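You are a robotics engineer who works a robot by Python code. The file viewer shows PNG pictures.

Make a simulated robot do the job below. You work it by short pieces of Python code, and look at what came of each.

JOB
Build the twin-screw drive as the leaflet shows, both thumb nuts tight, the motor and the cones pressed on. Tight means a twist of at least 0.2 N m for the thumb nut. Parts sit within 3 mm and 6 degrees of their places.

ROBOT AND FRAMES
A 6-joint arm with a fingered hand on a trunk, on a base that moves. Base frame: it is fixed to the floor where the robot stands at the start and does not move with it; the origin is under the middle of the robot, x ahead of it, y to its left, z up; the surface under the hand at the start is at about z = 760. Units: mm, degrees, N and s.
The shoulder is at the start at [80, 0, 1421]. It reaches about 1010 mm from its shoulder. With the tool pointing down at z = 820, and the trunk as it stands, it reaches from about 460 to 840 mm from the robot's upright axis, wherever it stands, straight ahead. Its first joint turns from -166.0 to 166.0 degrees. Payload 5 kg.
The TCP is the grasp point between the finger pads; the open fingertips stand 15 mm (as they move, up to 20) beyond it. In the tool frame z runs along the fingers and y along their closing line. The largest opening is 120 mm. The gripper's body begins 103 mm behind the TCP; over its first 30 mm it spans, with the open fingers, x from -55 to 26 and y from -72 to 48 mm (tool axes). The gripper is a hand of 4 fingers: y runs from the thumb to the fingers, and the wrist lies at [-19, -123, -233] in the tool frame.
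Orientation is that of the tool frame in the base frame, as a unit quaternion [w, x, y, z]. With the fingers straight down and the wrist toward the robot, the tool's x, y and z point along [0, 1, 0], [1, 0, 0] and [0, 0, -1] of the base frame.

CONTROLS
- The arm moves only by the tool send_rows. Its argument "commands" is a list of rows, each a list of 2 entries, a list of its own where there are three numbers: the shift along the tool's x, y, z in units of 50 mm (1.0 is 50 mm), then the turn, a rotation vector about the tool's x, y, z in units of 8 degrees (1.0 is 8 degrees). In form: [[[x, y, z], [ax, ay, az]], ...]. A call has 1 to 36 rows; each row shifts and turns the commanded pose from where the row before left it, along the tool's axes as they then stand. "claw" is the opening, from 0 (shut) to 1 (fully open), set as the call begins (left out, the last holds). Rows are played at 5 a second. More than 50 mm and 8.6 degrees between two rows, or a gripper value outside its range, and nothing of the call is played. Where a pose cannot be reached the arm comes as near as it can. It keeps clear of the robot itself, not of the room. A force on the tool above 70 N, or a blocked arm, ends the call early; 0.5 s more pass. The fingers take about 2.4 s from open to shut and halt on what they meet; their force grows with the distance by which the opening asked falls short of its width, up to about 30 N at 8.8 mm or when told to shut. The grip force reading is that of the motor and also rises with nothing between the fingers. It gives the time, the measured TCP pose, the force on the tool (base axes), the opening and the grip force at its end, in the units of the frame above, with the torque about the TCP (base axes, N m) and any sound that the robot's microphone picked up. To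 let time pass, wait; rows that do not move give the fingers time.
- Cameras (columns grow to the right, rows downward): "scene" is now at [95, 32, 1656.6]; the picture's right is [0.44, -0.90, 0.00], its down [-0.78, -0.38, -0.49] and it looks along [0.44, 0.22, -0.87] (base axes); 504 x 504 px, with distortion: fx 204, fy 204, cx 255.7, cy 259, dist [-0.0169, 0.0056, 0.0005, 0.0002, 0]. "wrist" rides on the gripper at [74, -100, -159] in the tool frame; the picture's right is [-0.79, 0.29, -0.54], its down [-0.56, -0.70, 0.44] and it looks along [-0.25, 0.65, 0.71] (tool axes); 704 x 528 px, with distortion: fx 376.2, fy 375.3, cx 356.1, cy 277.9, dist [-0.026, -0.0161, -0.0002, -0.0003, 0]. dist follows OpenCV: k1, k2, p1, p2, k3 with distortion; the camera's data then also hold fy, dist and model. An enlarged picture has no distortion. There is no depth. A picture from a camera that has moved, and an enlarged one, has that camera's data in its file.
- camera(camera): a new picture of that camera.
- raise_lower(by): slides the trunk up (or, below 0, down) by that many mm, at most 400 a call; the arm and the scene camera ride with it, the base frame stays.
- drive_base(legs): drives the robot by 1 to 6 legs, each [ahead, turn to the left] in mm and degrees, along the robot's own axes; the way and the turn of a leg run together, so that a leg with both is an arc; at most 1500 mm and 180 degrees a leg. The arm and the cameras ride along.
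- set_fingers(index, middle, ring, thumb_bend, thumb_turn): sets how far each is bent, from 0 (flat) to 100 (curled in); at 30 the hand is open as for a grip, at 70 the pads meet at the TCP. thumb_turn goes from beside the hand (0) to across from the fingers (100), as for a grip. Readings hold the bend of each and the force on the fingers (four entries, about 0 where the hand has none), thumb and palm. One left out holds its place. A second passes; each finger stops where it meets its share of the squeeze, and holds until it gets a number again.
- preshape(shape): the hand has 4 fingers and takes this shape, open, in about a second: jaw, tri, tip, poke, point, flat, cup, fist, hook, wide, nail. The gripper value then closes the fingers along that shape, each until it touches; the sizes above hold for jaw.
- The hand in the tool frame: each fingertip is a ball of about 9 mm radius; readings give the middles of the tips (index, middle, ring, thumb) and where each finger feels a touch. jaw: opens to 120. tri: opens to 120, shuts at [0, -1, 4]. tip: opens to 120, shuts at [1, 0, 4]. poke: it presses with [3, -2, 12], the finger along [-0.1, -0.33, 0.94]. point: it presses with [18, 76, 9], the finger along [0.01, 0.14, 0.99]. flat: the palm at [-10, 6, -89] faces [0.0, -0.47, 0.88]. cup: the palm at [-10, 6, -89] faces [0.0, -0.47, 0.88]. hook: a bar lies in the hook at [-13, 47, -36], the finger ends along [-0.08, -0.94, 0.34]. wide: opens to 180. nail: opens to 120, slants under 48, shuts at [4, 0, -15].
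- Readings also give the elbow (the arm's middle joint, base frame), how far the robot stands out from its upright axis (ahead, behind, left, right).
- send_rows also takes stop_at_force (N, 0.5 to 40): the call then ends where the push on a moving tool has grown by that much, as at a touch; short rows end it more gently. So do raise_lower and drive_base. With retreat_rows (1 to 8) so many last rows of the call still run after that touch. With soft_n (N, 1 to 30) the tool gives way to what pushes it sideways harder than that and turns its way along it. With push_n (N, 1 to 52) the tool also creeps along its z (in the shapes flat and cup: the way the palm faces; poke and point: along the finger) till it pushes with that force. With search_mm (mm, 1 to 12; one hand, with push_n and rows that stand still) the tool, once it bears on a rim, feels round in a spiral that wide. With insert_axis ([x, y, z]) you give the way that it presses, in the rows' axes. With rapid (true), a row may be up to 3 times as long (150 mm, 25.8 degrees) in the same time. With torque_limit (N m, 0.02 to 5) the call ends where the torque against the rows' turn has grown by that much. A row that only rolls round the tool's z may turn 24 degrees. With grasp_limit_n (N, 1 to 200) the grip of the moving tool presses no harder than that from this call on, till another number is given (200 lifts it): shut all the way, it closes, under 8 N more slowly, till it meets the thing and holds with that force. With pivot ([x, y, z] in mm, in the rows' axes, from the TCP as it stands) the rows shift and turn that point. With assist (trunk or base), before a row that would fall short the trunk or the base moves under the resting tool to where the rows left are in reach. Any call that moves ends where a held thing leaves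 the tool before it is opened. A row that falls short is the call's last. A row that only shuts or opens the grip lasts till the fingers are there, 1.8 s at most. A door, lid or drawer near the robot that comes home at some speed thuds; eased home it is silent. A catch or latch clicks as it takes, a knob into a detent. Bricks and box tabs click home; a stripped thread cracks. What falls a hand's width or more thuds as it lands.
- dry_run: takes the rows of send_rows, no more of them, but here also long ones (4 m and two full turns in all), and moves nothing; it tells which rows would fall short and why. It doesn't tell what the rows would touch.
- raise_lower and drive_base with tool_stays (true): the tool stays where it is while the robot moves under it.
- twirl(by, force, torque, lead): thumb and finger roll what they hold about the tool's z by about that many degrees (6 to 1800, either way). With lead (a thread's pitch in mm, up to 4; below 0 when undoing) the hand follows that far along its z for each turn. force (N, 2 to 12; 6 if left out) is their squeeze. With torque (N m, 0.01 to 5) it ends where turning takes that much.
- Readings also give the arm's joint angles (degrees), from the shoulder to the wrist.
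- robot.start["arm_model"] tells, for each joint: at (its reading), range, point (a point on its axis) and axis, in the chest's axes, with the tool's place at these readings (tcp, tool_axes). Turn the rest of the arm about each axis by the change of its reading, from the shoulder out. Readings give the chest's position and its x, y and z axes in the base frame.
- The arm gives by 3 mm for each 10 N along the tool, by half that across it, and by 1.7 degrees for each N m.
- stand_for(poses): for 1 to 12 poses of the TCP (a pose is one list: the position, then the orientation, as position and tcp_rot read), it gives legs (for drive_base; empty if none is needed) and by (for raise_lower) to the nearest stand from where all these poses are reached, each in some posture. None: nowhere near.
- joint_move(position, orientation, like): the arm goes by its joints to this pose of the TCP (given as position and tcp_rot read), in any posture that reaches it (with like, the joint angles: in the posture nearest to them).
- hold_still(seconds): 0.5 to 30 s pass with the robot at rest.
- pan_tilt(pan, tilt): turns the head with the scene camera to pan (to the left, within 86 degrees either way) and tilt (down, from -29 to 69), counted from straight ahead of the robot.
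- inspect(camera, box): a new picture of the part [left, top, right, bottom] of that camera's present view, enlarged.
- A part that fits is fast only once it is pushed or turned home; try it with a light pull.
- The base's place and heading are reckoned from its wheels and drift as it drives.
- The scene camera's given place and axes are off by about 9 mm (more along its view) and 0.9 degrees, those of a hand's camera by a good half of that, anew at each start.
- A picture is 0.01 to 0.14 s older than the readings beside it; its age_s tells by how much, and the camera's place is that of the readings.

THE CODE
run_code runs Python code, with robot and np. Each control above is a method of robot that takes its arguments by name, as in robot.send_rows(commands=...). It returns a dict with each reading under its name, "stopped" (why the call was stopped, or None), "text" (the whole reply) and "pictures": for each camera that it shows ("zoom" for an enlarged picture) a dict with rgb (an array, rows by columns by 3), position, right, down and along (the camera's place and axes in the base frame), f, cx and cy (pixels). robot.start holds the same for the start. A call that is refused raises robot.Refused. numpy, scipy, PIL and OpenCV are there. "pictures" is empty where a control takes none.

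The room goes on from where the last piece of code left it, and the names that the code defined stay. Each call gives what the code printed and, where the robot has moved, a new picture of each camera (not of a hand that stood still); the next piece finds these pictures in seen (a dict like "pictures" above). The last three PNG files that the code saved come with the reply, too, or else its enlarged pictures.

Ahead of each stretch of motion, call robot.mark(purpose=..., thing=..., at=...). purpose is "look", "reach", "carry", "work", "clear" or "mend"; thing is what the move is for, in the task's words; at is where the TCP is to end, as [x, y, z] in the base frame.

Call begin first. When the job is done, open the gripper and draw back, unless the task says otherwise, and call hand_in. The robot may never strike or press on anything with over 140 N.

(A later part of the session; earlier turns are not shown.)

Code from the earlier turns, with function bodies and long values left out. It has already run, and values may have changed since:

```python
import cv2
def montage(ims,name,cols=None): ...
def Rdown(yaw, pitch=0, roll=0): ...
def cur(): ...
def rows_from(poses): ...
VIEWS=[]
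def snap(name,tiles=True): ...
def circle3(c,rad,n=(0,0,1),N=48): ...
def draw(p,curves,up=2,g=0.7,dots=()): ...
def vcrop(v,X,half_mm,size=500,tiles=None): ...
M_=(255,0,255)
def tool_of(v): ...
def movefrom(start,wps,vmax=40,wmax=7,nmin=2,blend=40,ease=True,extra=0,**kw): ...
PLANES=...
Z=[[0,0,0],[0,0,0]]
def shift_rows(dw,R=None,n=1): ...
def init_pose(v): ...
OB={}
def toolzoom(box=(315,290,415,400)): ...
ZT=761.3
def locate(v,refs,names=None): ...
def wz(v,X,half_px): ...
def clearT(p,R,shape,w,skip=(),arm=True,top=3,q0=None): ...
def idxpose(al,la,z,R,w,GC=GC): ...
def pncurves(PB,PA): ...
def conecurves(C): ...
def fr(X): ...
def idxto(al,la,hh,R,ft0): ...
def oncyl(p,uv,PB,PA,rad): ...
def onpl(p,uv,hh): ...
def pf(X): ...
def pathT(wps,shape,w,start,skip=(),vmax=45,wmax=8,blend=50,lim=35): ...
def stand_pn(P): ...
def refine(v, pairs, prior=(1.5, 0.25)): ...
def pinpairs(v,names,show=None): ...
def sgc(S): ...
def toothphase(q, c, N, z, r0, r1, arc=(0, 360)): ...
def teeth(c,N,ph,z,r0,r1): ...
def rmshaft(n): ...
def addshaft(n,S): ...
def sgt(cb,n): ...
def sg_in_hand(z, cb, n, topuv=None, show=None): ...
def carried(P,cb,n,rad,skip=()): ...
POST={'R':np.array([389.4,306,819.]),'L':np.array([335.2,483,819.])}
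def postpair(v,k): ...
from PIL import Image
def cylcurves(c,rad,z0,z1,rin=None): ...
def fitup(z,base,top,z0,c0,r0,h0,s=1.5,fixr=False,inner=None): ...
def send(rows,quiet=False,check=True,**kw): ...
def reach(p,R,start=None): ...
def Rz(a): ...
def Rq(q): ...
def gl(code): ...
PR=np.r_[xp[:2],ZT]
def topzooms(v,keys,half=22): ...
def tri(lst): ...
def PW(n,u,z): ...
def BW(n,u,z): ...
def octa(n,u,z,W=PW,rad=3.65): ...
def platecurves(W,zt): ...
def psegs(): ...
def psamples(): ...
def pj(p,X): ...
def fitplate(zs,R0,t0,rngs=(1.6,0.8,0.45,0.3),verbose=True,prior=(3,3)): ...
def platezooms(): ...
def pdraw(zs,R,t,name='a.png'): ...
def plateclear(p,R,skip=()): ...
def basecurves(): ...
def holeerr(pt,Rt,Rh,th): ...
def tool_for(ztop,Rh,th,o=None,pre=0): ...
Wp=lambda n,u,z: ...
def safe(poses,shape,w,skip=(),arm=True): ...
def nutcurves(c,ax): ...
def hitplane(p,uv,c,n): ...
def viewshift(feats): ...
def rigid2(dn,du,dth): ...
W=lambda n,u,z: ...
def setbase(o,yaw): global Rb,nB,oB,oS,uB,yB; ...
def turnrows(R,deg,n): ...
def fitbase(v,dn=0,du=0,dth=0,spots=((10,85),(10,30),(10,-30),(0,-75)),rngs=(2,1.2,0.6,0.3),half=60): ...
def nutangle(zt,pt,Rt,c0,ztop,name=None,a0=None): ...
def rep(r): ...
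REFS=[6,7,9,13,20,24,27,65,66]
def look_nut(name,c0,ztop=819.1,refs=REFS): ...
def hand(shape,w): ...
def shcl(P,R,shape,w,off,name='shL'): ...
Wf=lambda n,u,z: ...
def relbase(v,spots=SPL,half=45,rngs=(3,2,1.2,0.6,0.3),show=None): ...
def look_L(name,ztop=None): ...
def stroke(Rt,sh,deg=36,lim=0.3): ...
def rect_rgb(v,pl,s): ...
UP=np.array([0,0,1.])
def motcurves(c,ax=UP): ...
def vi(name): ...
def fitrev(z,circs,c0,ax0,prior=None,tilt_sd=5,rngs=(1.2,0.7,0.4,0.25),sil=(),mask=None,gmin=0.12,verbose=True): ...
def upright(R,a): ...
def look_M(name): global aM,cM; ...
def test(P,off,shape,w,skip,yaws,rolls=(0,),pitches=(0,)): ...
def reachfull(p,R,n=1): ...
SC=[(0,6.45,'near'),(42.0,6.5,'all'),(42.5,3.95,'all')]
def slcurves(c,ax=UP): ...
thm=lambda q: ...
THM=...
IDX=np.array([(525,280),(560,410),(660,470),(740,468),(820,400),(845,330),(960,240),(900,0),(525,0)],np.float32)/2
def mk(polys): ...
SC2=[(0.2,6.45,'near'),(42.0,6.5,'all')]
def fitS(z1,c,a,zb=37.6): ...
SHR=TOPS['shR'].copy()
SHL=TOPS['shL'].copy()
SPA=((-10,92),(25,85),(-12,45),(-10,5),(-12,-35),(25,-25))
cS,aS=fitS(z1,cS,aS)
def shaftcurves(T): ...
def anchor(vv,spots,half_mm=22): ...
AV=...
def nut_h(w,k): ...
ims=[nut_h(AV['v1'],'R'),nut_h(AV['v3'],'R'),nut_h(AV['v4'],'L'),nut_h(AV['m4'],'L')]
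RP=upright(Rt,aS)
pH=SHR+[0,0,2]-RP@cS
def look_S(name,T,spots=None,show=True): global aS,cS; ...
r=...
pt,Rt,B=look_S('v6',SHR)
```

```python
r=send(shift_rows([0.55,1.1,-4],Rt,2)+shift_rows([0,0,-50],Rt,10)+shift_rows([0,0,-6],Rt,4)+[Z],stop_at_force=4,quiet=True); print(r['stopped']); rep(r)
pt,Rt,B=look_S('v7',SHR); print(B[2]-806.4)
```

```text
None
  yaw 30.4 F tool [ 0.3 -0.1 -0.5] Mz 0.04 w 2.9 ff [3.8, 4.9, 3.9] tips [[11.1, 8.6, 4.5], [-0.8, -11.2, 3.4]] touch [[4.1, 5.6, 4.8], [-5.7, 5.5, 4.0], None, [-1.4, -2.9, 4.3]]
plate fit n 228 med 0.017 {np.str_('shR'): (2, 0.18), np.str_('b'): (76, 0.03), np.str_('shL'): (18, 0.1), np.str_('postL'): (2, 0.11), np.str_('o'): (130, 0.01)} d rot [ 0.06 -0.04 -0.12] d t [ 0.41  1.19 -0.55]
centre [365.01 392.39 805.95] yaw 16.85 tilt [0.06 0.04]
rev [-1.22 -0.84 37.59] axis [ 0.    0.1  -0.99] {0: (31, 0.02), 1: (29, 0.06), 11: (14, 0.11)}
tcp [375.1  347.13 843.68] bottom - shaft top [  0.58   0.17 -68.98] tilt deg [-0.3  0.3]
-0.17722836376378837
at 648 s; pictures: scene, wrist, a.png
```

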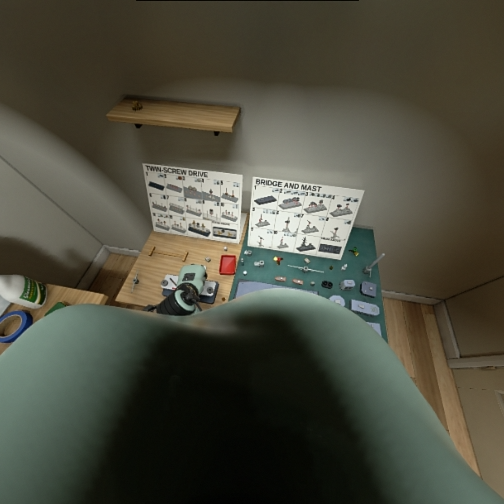

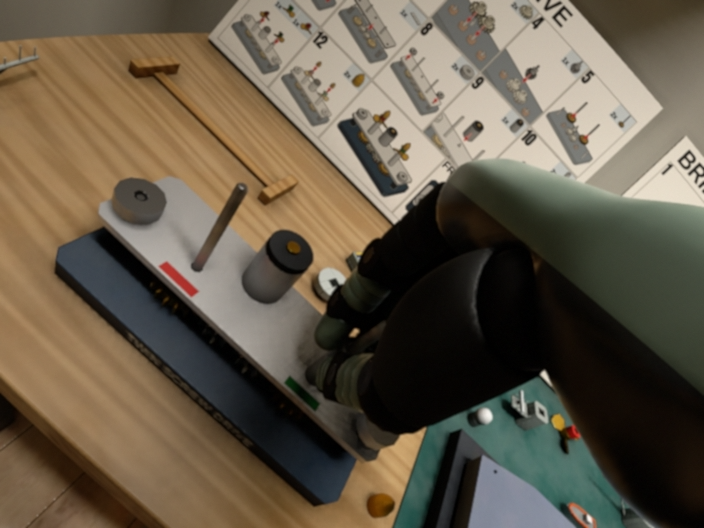

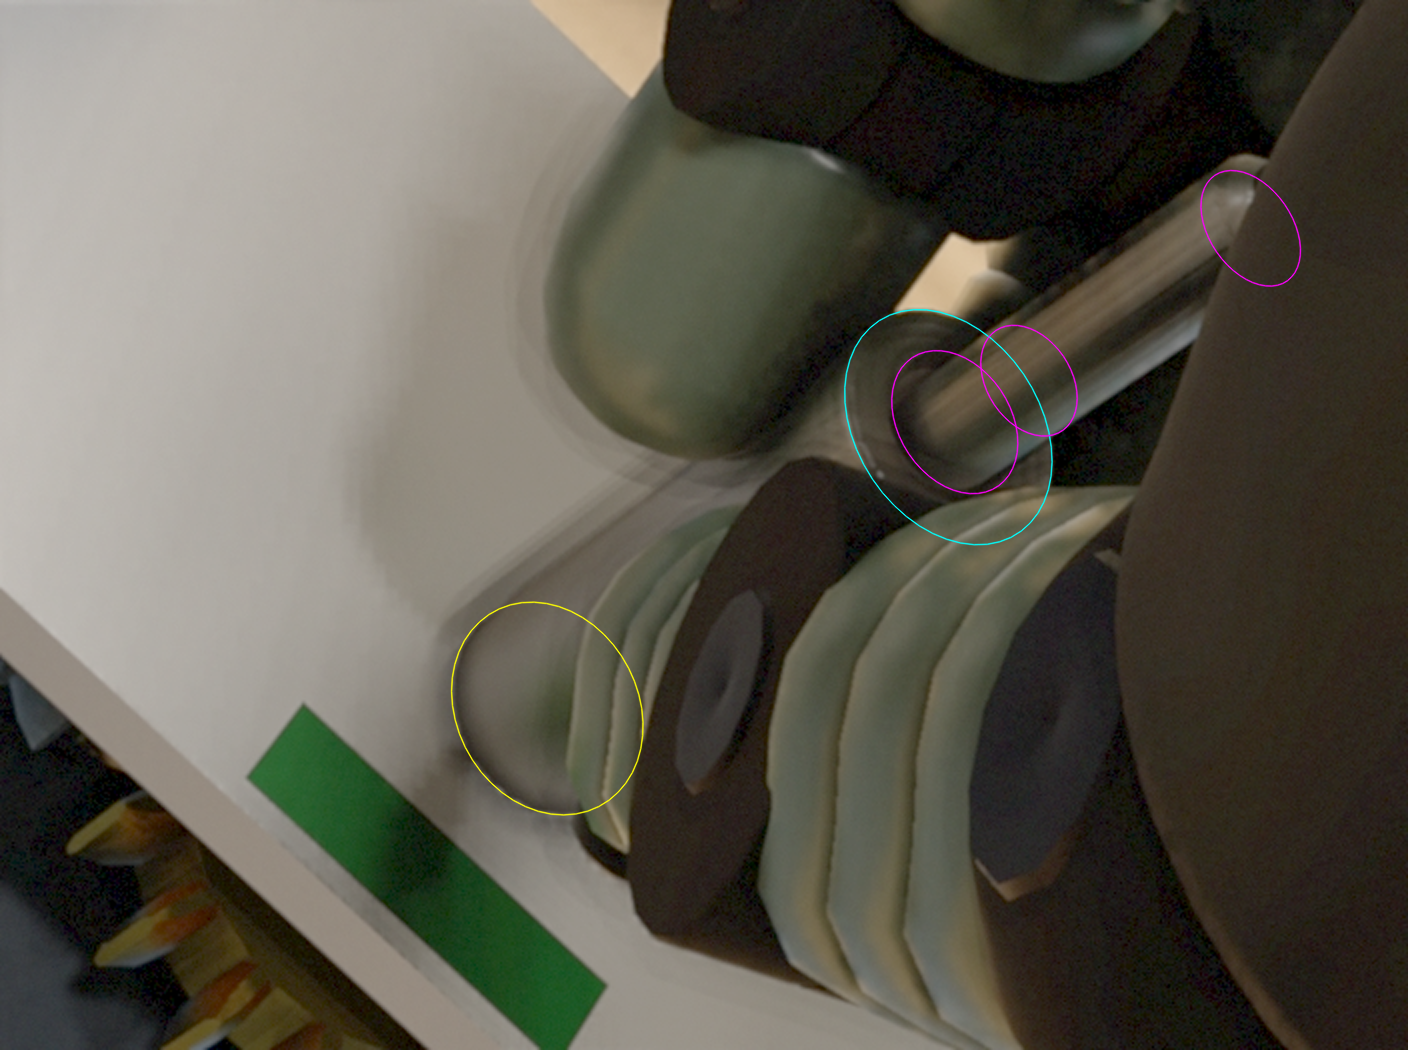

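```python
OB['slR']=('c',SHR[:2].copy(),6.5,848.9,806)
SV2=np.array([569.5,261.7,ZT]); OB['sleeve2']=('c',SV2[:2].copy(),6.5,803.8,760.7)
offS=np.array([-0.4,2.3,4.0])
RS=Rdown(22,4,0); pS=SV2+[0,0,33]-RS@offS; ph=pS+[0,0,24]; print(clearT(pS,RS,'tri',22,skip=('sleeve2',)))
wps=[(pt+[0,0,56],Rt),(np.array([440,325,905.]),Rdown(27,5)),(ph+[-12,4,22],RS),(ph,RS)]
P=pathT(wps,'tri',22,(pt,Rt),vmax=40,lim=12,blend=14)
rows=[Z,Z]+rows_from(P); print(robot.dry_run(commands=rows)['text'].split('\n')[0])
if safe(P,'tri',22)[1]>3:
    robot.mark(purpose='reach',thing='sleeve',at=[float(x) for x in pS])
    r=send(rows,claw=23/120,quiet=True); rep(r)
    v=snap('w1'); locate(v,REFS); pt,Rt=tool_of(v); print(pt,ph,cur()[0])
    z=wz(v,SV2+[0,0,22],50); Image.fromarray(draw(z,slcurves(SV2),up=2,g=0.5)).save('b.png')
```

```text
([('dome1', 11.5, 15), ('tray', 13.8, 0), ('tower2', 14.9, 30)], 'q=[-39.  -7. 126. -11. -79.  15.] err=0')
0 [375. 347. 844.] [('slR', 4.8, 30), ('shR', 8.3, 30)] q=[-79. -11. 137. -31. -94.  38.] err=0
1 [375. 347. 858.] [('slR', 6.4, 30), ('shR', 8.3, 30)] q=[-79. -10. 138. -31. -96.  36.] err=0
2 [375. 347. 887.] [('shR', 10.1, 30), ('slR', 26.1, 15)] q=[ -79.   -7.  142.  -32. -102.   33.] err=0
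10 [567. 261. 822.] [('sleeve2', 11.4, 15), ('tower2', 28.9, 30)] q=[-39.  -6. 129. -11. -84.  14.] err=0
rows 10 max dq 7.0
every row is in reach
  yaw 21.7 F tool [-0.8  0.4 -0.7] Mz -0.04 w 23.1 ff [0.1, 0.0, 0.1] tips [[12.1, 21.3, 5.1], [-0.3, -22.1, 2.7]] touch None
reg n 96 inl 93 med 0.03 [-0.62 -0.22  0.12 -0.08 -0.01  0.1 ]
[565.71 260.8  821.71] [566.96 261.11 822.13] [566.2 261.2 820.4]
at 652 s; pictures: scene, wrist, b.png
```

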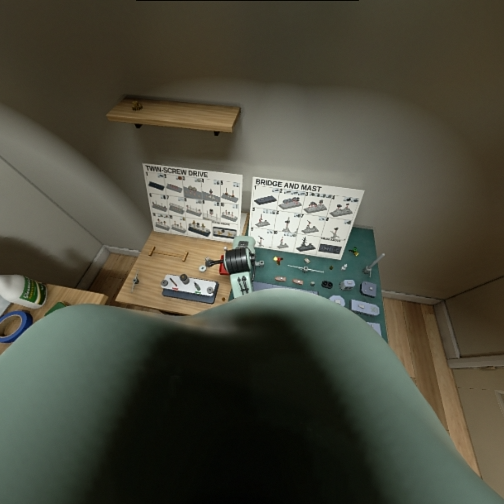

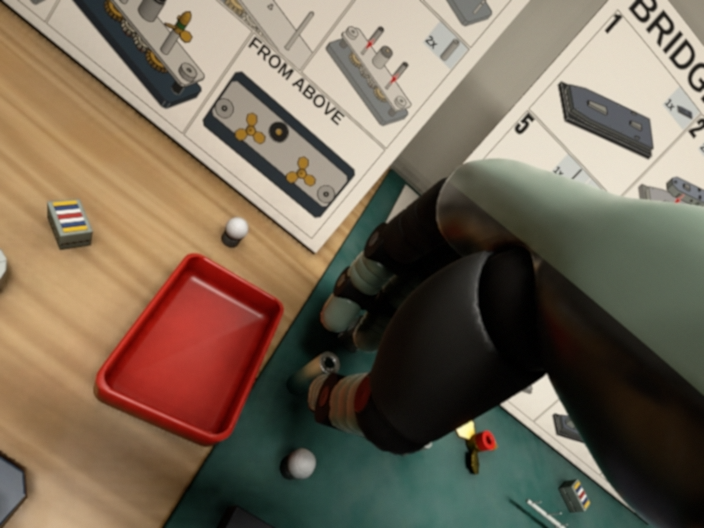

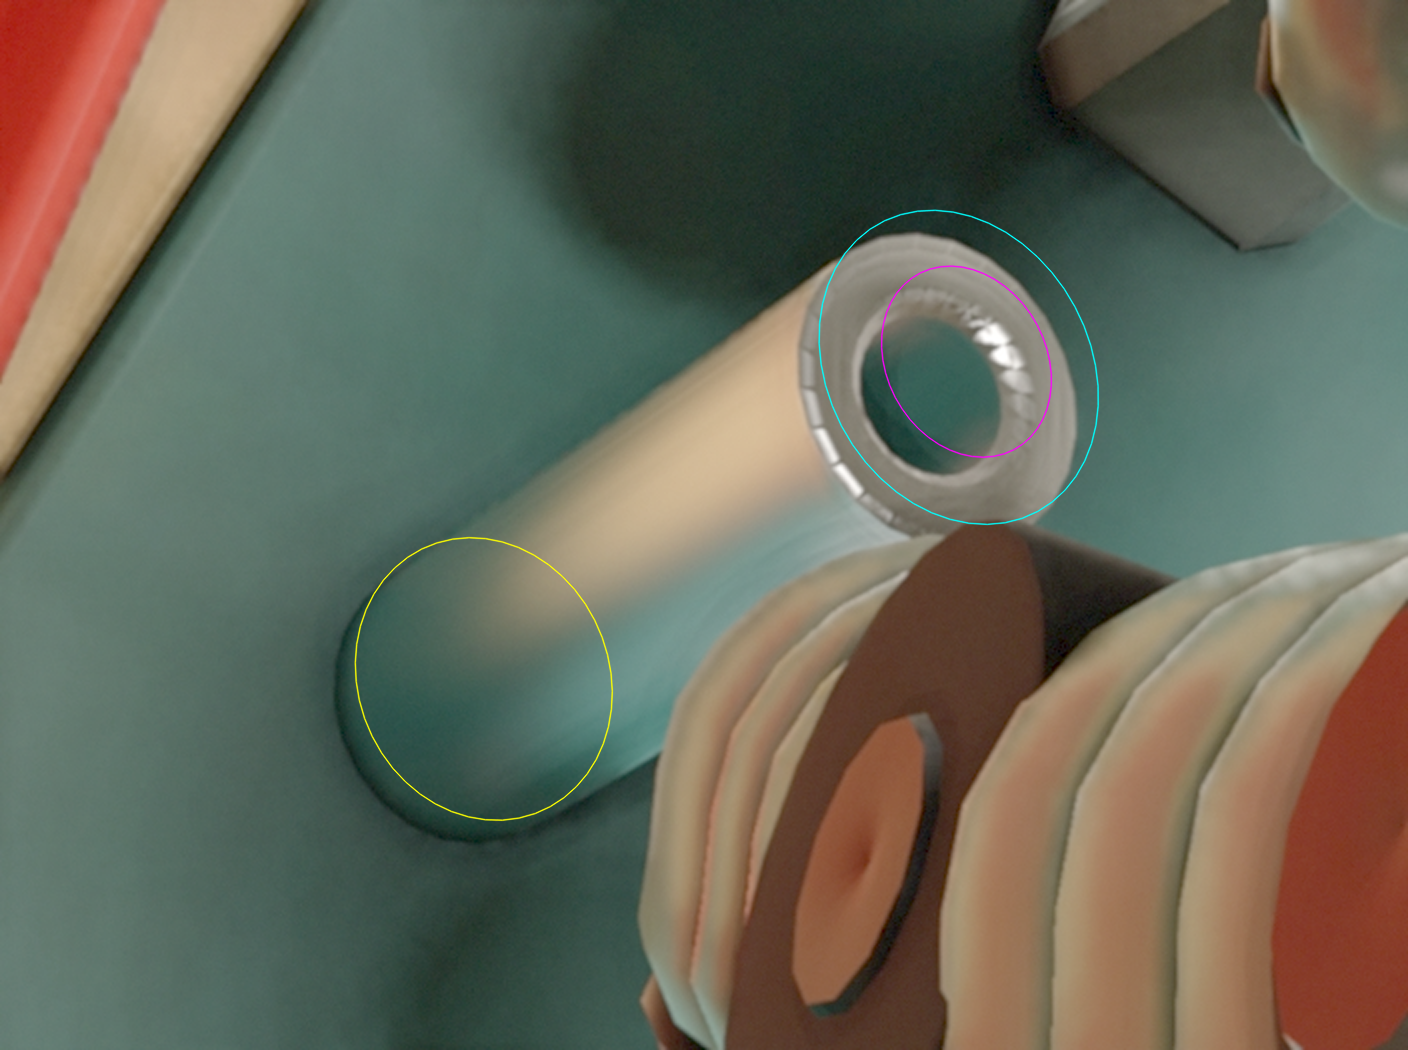

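```python
thm2=lambda q:q[1]>262 and q[0]>315 and q[1]>262+max(0,(460-q[0])*0.7)
c_,a_=fitrev(z,SC,SV2+[-1.2,0.3,0],UP,prior=lambda c,a:[(c[2]-ZT)/0.1],tilt_sd=0.3,sil=[(2,36,6.45)],mask=thm2,rngs=(1.2,0.6,0.4,0.25))
c3,a3=fitrev(z,SC,c_,UP,prior=lambda c,a:[(c[2]-ZT)/5],tilt_sd=0.1,sil=[(2,36,6.45)],mask=thm2,rngs=(0.4,0.25))
Image.fromarray(draw(z,slcurves(c_,a_),up=1,g=0.5)).save('a.png')
im=rect_rgb(v,PLANES['leaf1'],8); Image.fromarray(im[1450:2250,2380:3380]).save('b.png')
zp=wz(v,np.r_[PR[:2],770],45); Image.fromarray(draw(zp,cylcurves(PR,7.1,ZT,ZT+17.5),up=2,g=0.6)).save('c.png')
```

```text
rev [567.94 261.64 761.29] axis [-0.  0.  1.] {0: (40, 0.01), 1: (53, 0.03), 2: (63, 0.05), 10: (4, 0.03), 11: (8, 0.09)}
rev [568.18 261.6  760.87] axis [0. 0. 1.] {0: (40, 0.02), 1: (53, 0.02), 2: (61, 0.05), 10: (4, 0.03), 11: (8, 0.07)}
at 652 s; pictures: a.png, b.png, c.png
```

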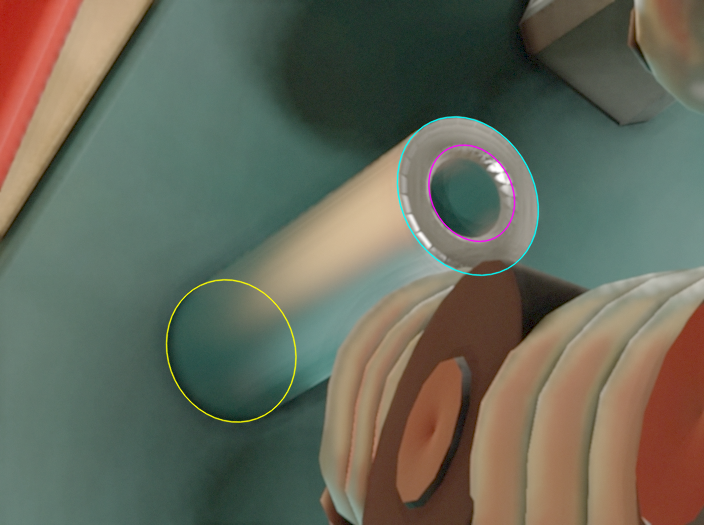

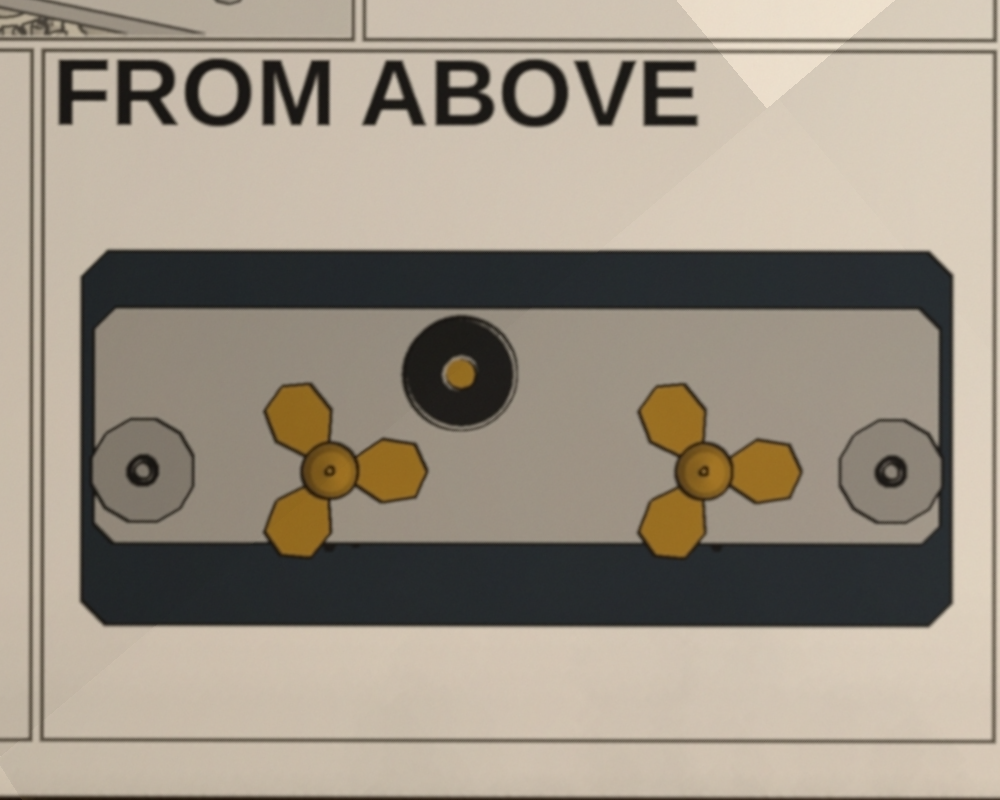

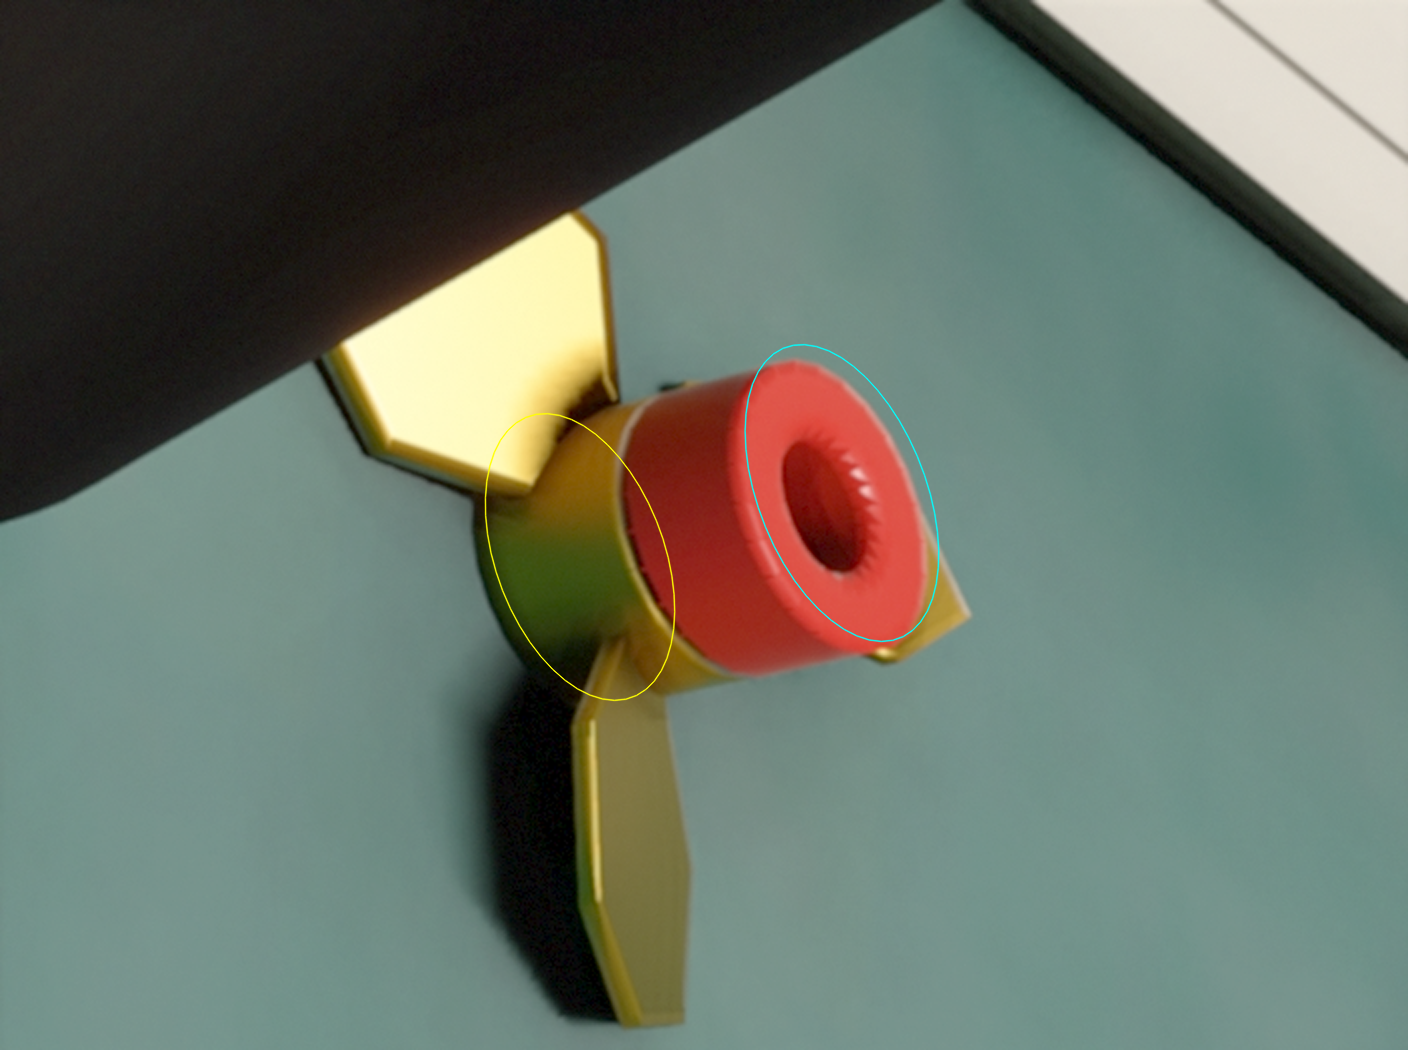

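```python
SV2=np.array([568.05,261.62,761.1]); pS=SV2+[0,0,33]-Rt@offS
r=movefrom((pt,Rt),[(pS+[0,0,14],Rt),(pS,Rt)],vmax=7,wmax=2,blend=5,stop_at_force=3,quiet=True); print(r['stopped']); rep(r)
v=snap('w2'); locate(v,REFS); pt,Rt=tool_of(v); print(pt,pS,cur()[0])
z1=toolzoom((275,305,385,410)); ax=Rt.T@UP; c0=Rt.T@(SV2-pt)
c2,a2=fitrev(z1,SC,c0,ax,prior=lambda c,a:[(c[2]-c0[2])/0.4],tilt_sd=0.2,sil=[(2,36,6.45)],mask=thm,rngs=(1.0,0.6,0.4,0.25))
print('axis at grip',c2+33*a2,'from registration',c0+33*ax)
Image.fromarray(draw(z1,slcurves(c2,a2),up=1,g=0.5)).save('a.png')
```

```text
None
  yaw 21.7 F tool [-0.3 -1.1 -0.2] Mz -0.02 w 23.1 ff [0.0, 0.0, 0.0] tips [[12.1, 21.3, 5.1], [-0.3, -22.1, 2.7]] touch None
reg n 72 inl 68 med 0.04 [-0.38 -0.26  0.8  -0.22 -0.02  0.02]
[566.   261.   798.16] [565.53 261.05 797.95] [567.2 262.1 797.4]
rev [-0.43 -0.01 36.96] axis [-0.    0.06 -1.  ] {0: (26, 0.02), 1: (63, 0.03), 2: (49, 0.07), 10: (2, 0.07), 11: (16, 0.16)}
axis at grip [-0.45  2.09  4.03] from registration [-0.18  1.88  4.18]
at 653 s; pictures: scene, wrist, a.png
```

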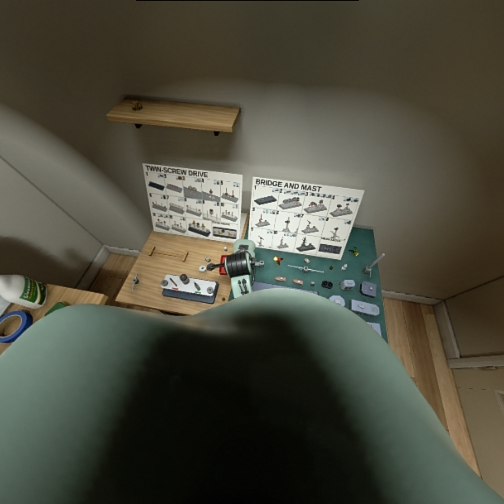

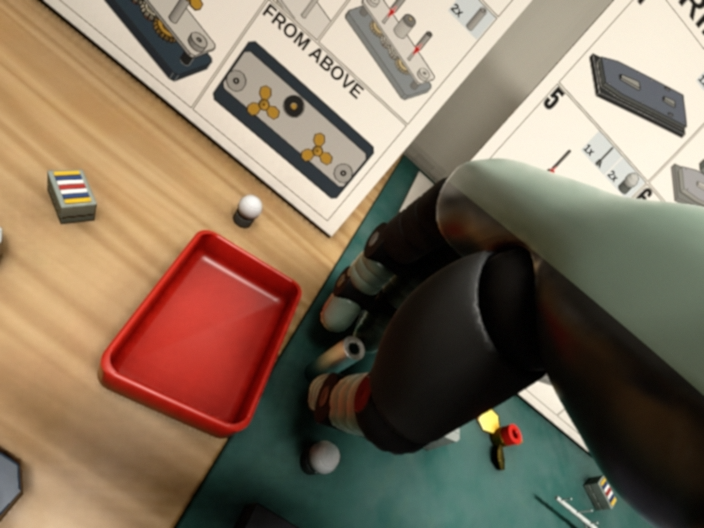

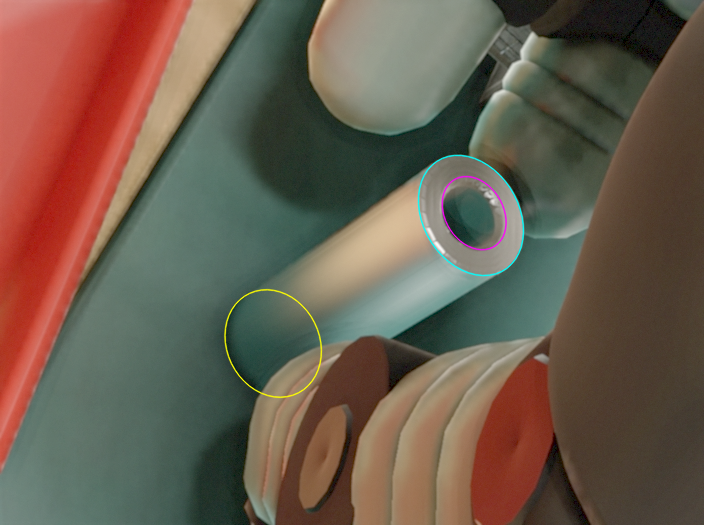

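```python
r=send([Z]*6,claw=0,grasp_limit_n=5,quiet=True); rep(r)
if 0<r['grip_width']<13 and r['finger forces'][4]>2.5:
    robot.mark(purpose='carry',thing='sleeve',at=[350,433,843])
    r=send(shift_rows([0,0,5],Rt,1)+shift_rows([-2,1,30],Rt,2),quiet=True); rep(r)
    z1=toolzoom((275,305,385,410))
    def fitS(z1,c,a,zb=37.0):
        return fitrev(z1,SC2,c,a,prior=lambda c,a:[(c[2]-zb)/0.3],tilt_sd=5,sil=[(1,20,6.45)],mask=mk([THM,IDX]),rngs=(1.5,0.8,0.5,0.3),gmin=0.08)
    cS,aS=fitS(z1,c2,a2); Image.fromarray(draw(z1,slcurves(cS,aS),up=1,g=0.5)).save('a.png')
    OB.pop('sleeve2',None)
    pt=pt+[-2,1,35]
    RP=upright(Rdown(66,4,0),aS); pH=SHL+[0,0,6]-RP@cS; pS=pH+RP@np.array([-2,4,0])
    wps=[(np.array([520,310,890.]),Rz(12)@Rt),(pH+[55,10,10],Rz(-6)@RP),(pS,RP)]
    P=pathT(wps,'tri',2,(pt,Rt),vmax=35,lim=25,blend=50)
    print(carried(P,cS,aS,6.5)); print(robot.dry_run(commands=rows_from(P))['text'].split('\n')[0])
    print(clearT(np.r_[SHL[:2],806.4]-RP@cS,RP,'tri',22,skip=('shL',)))
```

```text
yaw 21.7 F tool [-0.1 -0.  -0.1] Mz 0.02 w 0.0 ff [2.6, 3.0, 4.2] tips [[10.3, 8.3, 4.4], [0.4, -12.6, 3.7]] touch [[6.1, 3.0, 4.9], [-6.1, 2.5, 5.4], None, [0.3, -4.8, 3.2]]
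at 655 s; pictures: scene, wrist
```

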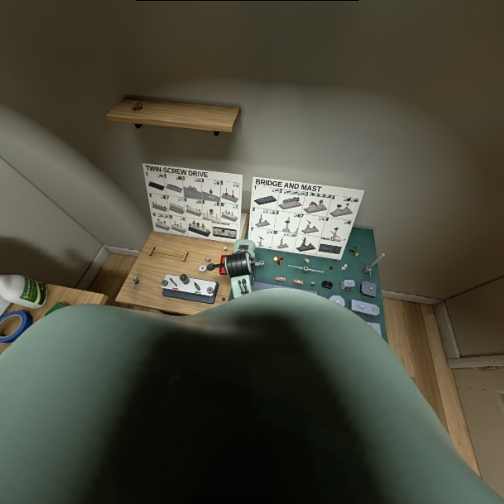

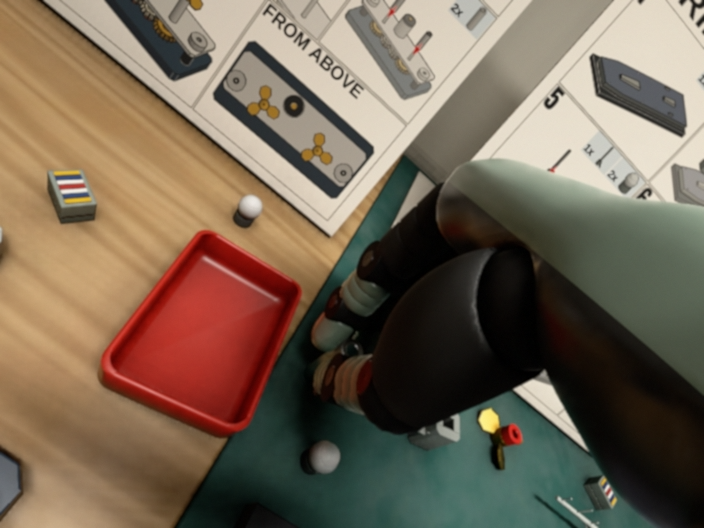

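```python
z1=toolzoom((275,305,385,410)); Image.fromarray(draw(z1,slcurves(c2,a2),up=2,g=0.45)).save('a.png'); print(r['text'])
```

```text
time: 655.5
position: [567.1, 262.1, 797.3]
tcp_rot: [0.019, 0.561, 0.827, 0.028]
ft_force: [-0.3, -0.6, 0.1]
mean force: [-0.02, -0.08, 0.13]
moment: [0.0, -0.01, 0.02]
grip_width: 0.0
finger_force: 2.8
shape: tri
bend: [69.0, 70.0, 99.0, 68.0, 100.0]
finger forces: [2.6, 3.0, 0.0, 0.1, 4.2, 0.0]
fingertips: [[10.3, 8.3, 4.4], [-11.2, 7.6, 5.3], [-33.1, -6.8, -72.8], [0.4, -12.6, 3.7]]
touch: [[6.1, 3.0, 4.9], [-6.1, 2.5, 5.4], -, [0.3, -4.8, 3.2]]
joint angles: [-38.8, -7.2, 0.0, 125.9, -11.4, -79.4, 15.4]
elbow: [199.7, -4.7, 893.8]
joints allow a turn about the tool's z of: [70.0, -100.0]
trunk travel left (down, up): [-580.0, 260.0]
robot x, y, heading: [132.3, 2.4, -0.0]
stands out: [497.0, 296.0, 338.0, 338.0]
chest position: [128.6, 2.0, 1300.9]
chest axes: [[1.0, 0.0014, 0.0], [-0.0014, 1.0, -0.0001], [0.0, 0.0001, 1.0]]
head pan, tilt: [26.2, 60.6]
at 655 s; pictures: a.png
```

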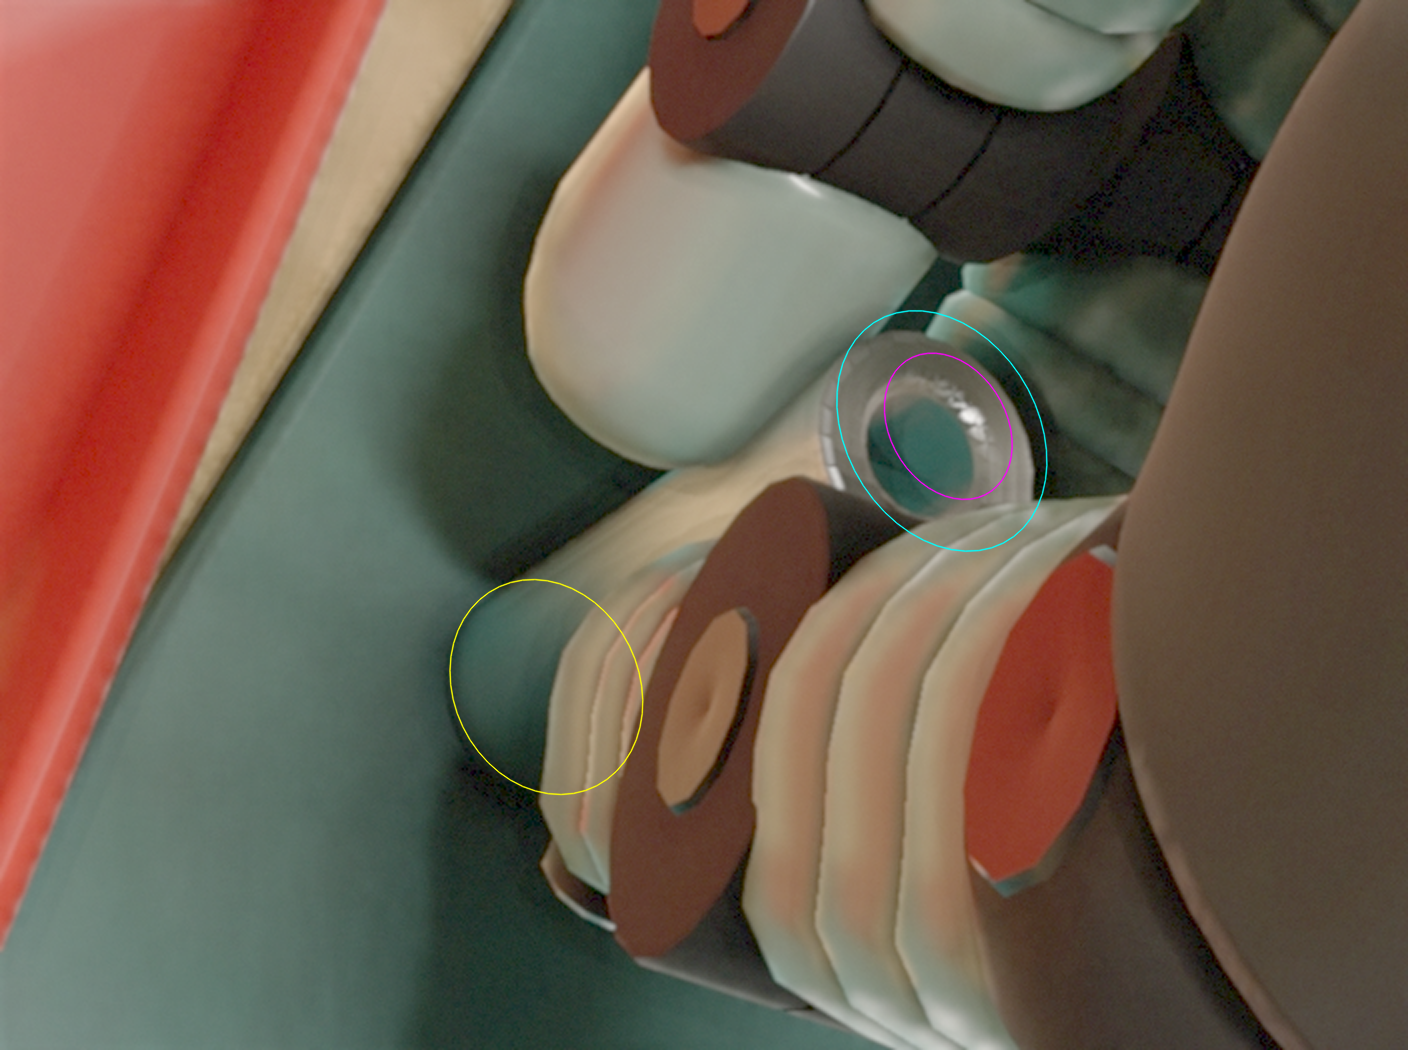

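```python
robot.mark(purpose='carry',thing='sleeve',at=[350,433,843])
r=send(shift_rows([0,0,5],Rt,1)+shift_rows([-2,1,30],Rt,2),quiet=True); rep(r)
z1=toolzoom((275,305,385,410))
def fitS(z1,c,a,zb=37.0):
    return fitrev(z1,SC2,c,a,prior=lambda c,a:[(c[2]-zb)/0.3],tilt_sd=5,sil=[(1,20,6.45)],mask=mk([THM+[0,8],IDX+[0,4]]),rngs=(1.5,0.8,0.5,0.3),gmin=0.08)
THM=THM.astype(np.float32); IDX=IDX.astype(np.float32)
def mk(polys): 
    polys=[np.asarray(p_,np.float32) for p_ in polys]
    return lambda q: any(cv2.pointPolygonTest(p_,(float(q[0]),float(q[1])),False)>=0 for p_ in polys)
a0=a2+[0.003,-0.033,0]; a0/=np.linalg.norm(a0)
cS,aS=fitS(z1,c2,a0); Image.fromarray(draw(z1,slcurves(cS,aS),up=1,g=0.5)).save('a.png')
OB.pop('sleeve2',None)
pt=pt+[-2,1,35]
RP=upright(Rdown(66,4,0),aS); pH=SHL+[0,0,6]-RP@cS; pS=pH+RP@np.array([-2,4,0])
wps=[(np.array([520,310,890.]),Rz(12)@Rt),(pH+[55,10,10],Rz(-6)@RP),(pS,RP)]
P=pathT(wps,'tri',2,(pt,Rt),vmax=35,lim=25,blend=50)
print(carried(P,cS,aS,6.5)); print(robot.dry_run(commands=rows_from(P))['text'].split('\n')[0])
print(clearT(np.r_[SHL[:2],806.4]-RP@cS,RP,'tri',22,skip=('shL',)))
```

```text
yaw 21.5 F tool [-0.5  0.6 -1.1] Mz -0.04 w 0.0 ff [2.6, 3.1, 4.1] tips [[10.3, 8.3, 4.4], [0.4, -12.6, 3.7]] touch [[6.2, 3.1, 4.7], [-6.1, 2.6, 4.6], None, [-0.2, -5.9, 3.5]]
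rev [-0.2  -0.76 37.  ] axis [ 0.    0.04 -1.  ] {0: (34, 0.01), 1: (26, 0.02), 11: (18, 0.02)}
rows 11 max dq 4.0
[(24.4, 'tray'), (24.6, 'tray'), (40.5, 'tray'), (60.5, 'tray'), (74.3, 'tray'), (80.8, 'top'), (67.9, 'motor'), (48.1, 'motor'), (43.8, 'motor'), (30.5, 'shL'), (9.4, 'shL'), (5.2, 'shL')]
every row is in reach
([('nutL', 14.3, 0), ('motor', 15.9, 30), ('postL', 21.0, 0)], 'q=[-71.  -1. 129.  -3. -89.   4.] err=0')
at 656 s; pictures: scene, wrist, a.png
```

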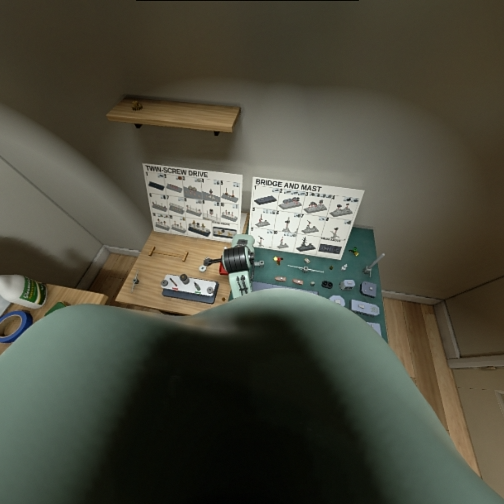

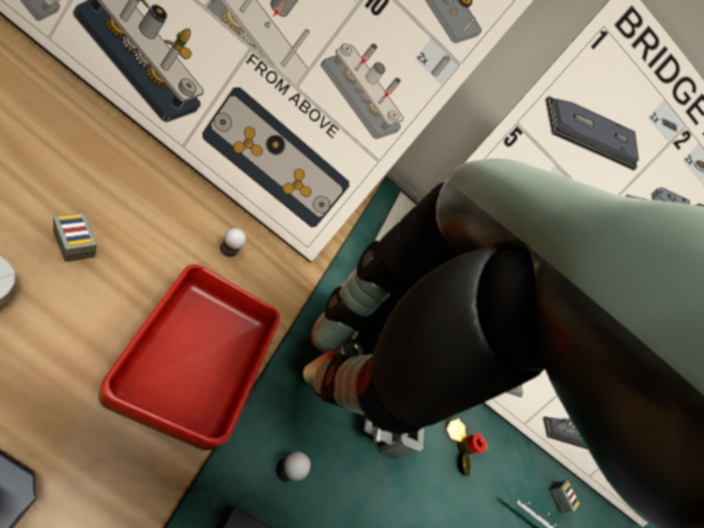

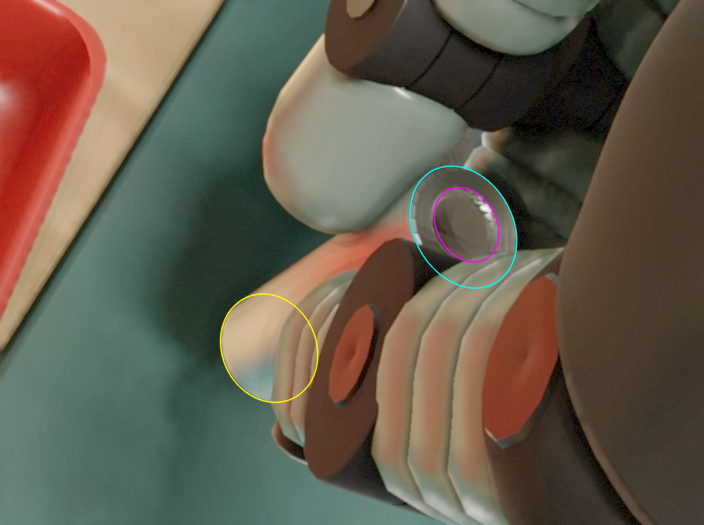

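```python
vq=snap('w3'); locate(vq,REFS); pt,Rt=tool_of(vq)
wps[-1]=(pH,RP)
r=movefrom((pt,Rt),wps,vmax=35,wmax=8,blend=50,quiet=True); rep(r)
SPL2=((-10,92),(25,92),(-12,55),(30,55),(-12,10))
pt,Rt,B=look_S('w4',SHL,SPL2)
```

```text
reg n 120 inl 115 med 0.03 [-0.42 -0.45  0.22 -0.03 -0.12  0.07]
  yaw 65.6 F tool [-0.  -0.3  0.1] Mz 0.01 w 0.0 ff [3.4, 4.6, 5.6] tips [[10.6, 7.0, 5.7], [0.4, -12.6, 3.7]] touch [[6.7, 4.2, 4.4], [-6.4, 4.5, 4.8], None, [0.0, -4.5, 3.9]]
plate fit n 224 med 0.024 {np.str_('postL'): (4, 0.1), np.str_('o'): (126, 0.02), np.str_('b'): (61, 0.03), np.str_('shL'): (33, 0.1)} d rot [-0.24 -0.11 -0.22] d t [0.13 1.85 0.27]
centre [364.73 393.05 806.77] yaw 16.75 tilt [ 0.03 -0.26]
rev [-0.61 -0.99 36.99] axis [ 0.02  0.06 -1.  ] {0: (31, 0.03), 1: (32, 0.02), 11: (18, 0.02)}
tcp [351.   432.19 916.62] bottom - shaft top [ 0.62 -2.48  4.42] tilt deg [-0.6  1. ]
at 659 s; pictures: scene, wrist, a.png
```

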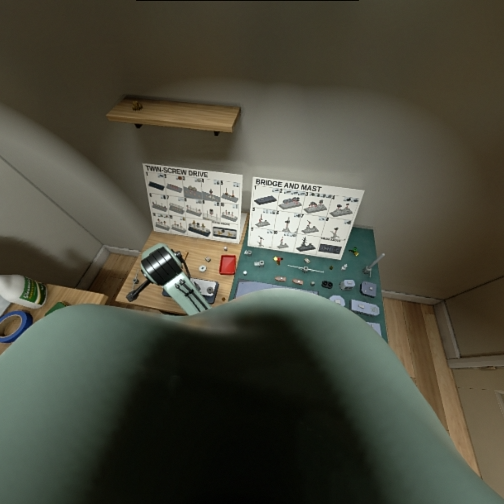

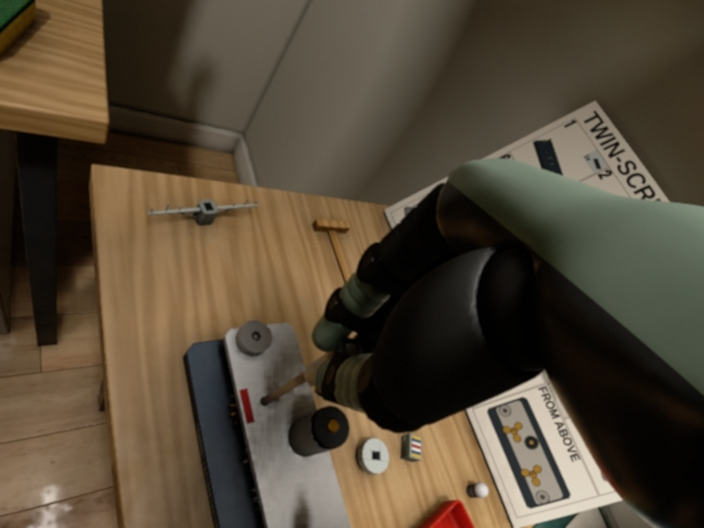

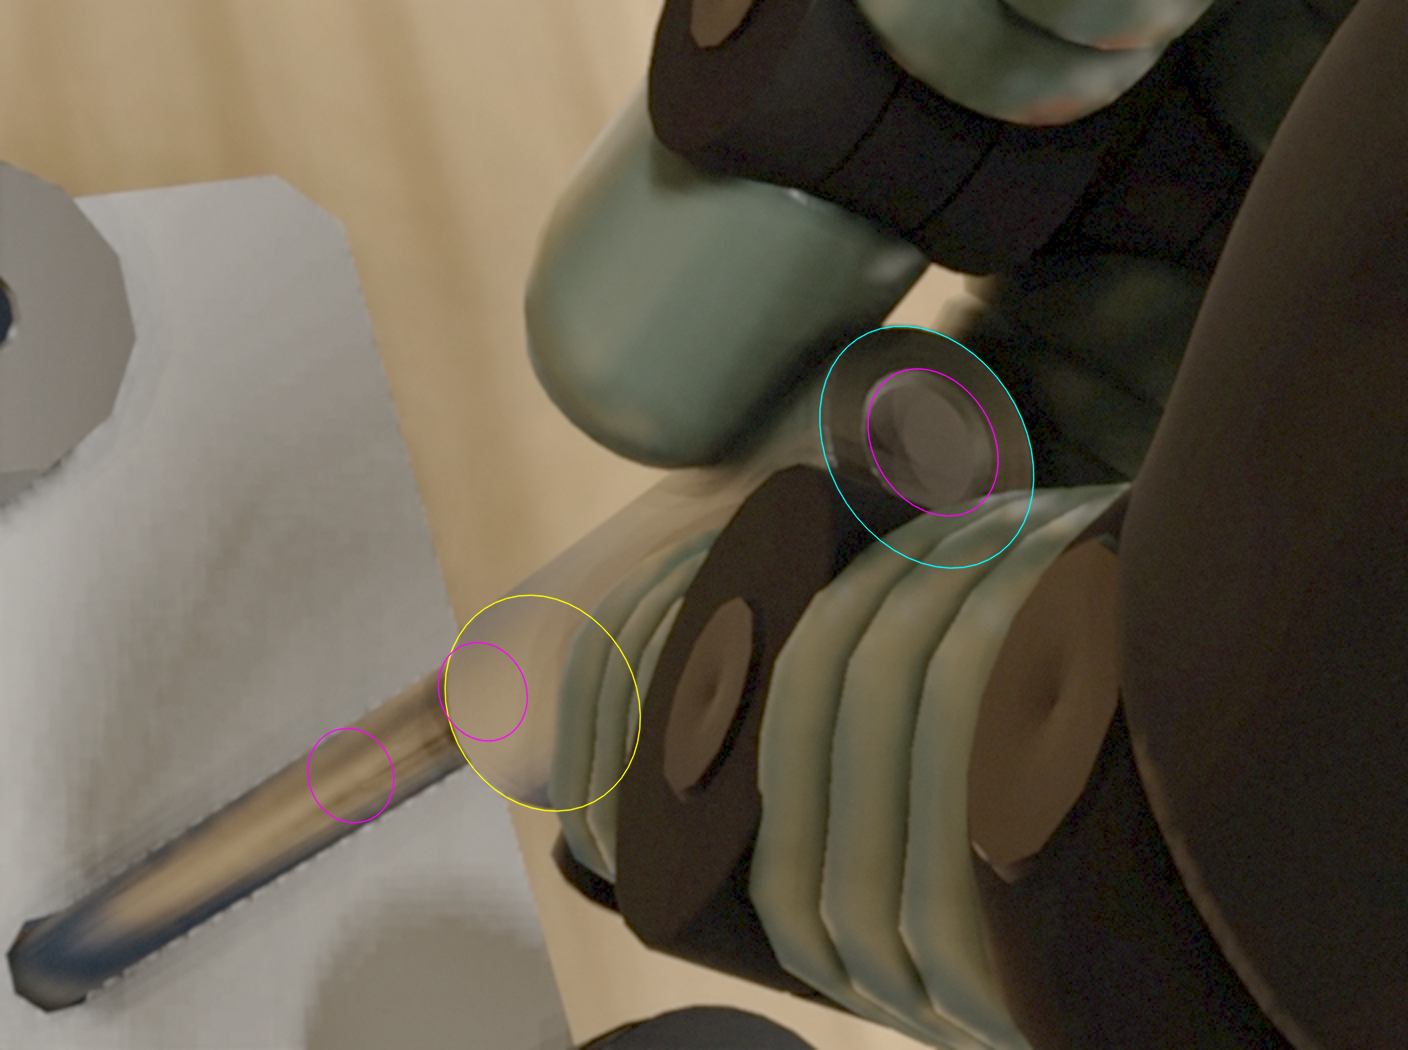

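```python
r=send(shift_rows([-0.55,2.25,-1.5],Rt,1)+[Z]+shift_rows([0,0,-6],Rt,3)+shift_rows([0,0,-8],Rt,2),stop_at_force=3,quiet=True); print(r['stopped']); rep(r)
pt,Rt,B=look_S('w5',SHL,SPL2)
```

```text
None
  yaw 66.1 F tool [-0.2  1.6  1. ] Mz 0.01 w 0.0 ff [3.5, 4.7, 5.7] tips [[10.6, 7.0, 5.7], [0.4, -12.6, 3.7]] touch [[5.8, 3.8, 4.7], [-5.6, 2.6, 4.6], None, [0.9, -4.6, 3.9]]
plate fit n 208 med 0.019 {np.str_('postL'): (1, 0.2), np.str_('o'): (114, 0.01), np.str_('b'): (59, 0.02), np.str_('shL'): (34, 0.09)} d rot [-0.42  0.08 -0.32] d t [-0.47  0.76  0.2 ]
centre [364.13 391.96 806.7 ] yaw 16.65 tilt [-0.2  -0.38]
rev [-0.49 -1.03 36.99] axis [ 0.01  0.06 -1.  ] {0: (34, 0.02), 1: (33, 0.02), 11: (18, 0.02)}
tcp [350.54 433.88 900.97] bottom - shaft top [  0.02  -0.63 -11.23] tilt deg [-0.4  0.7]
at 661 s; pictures: scene, wrist, a.png
```

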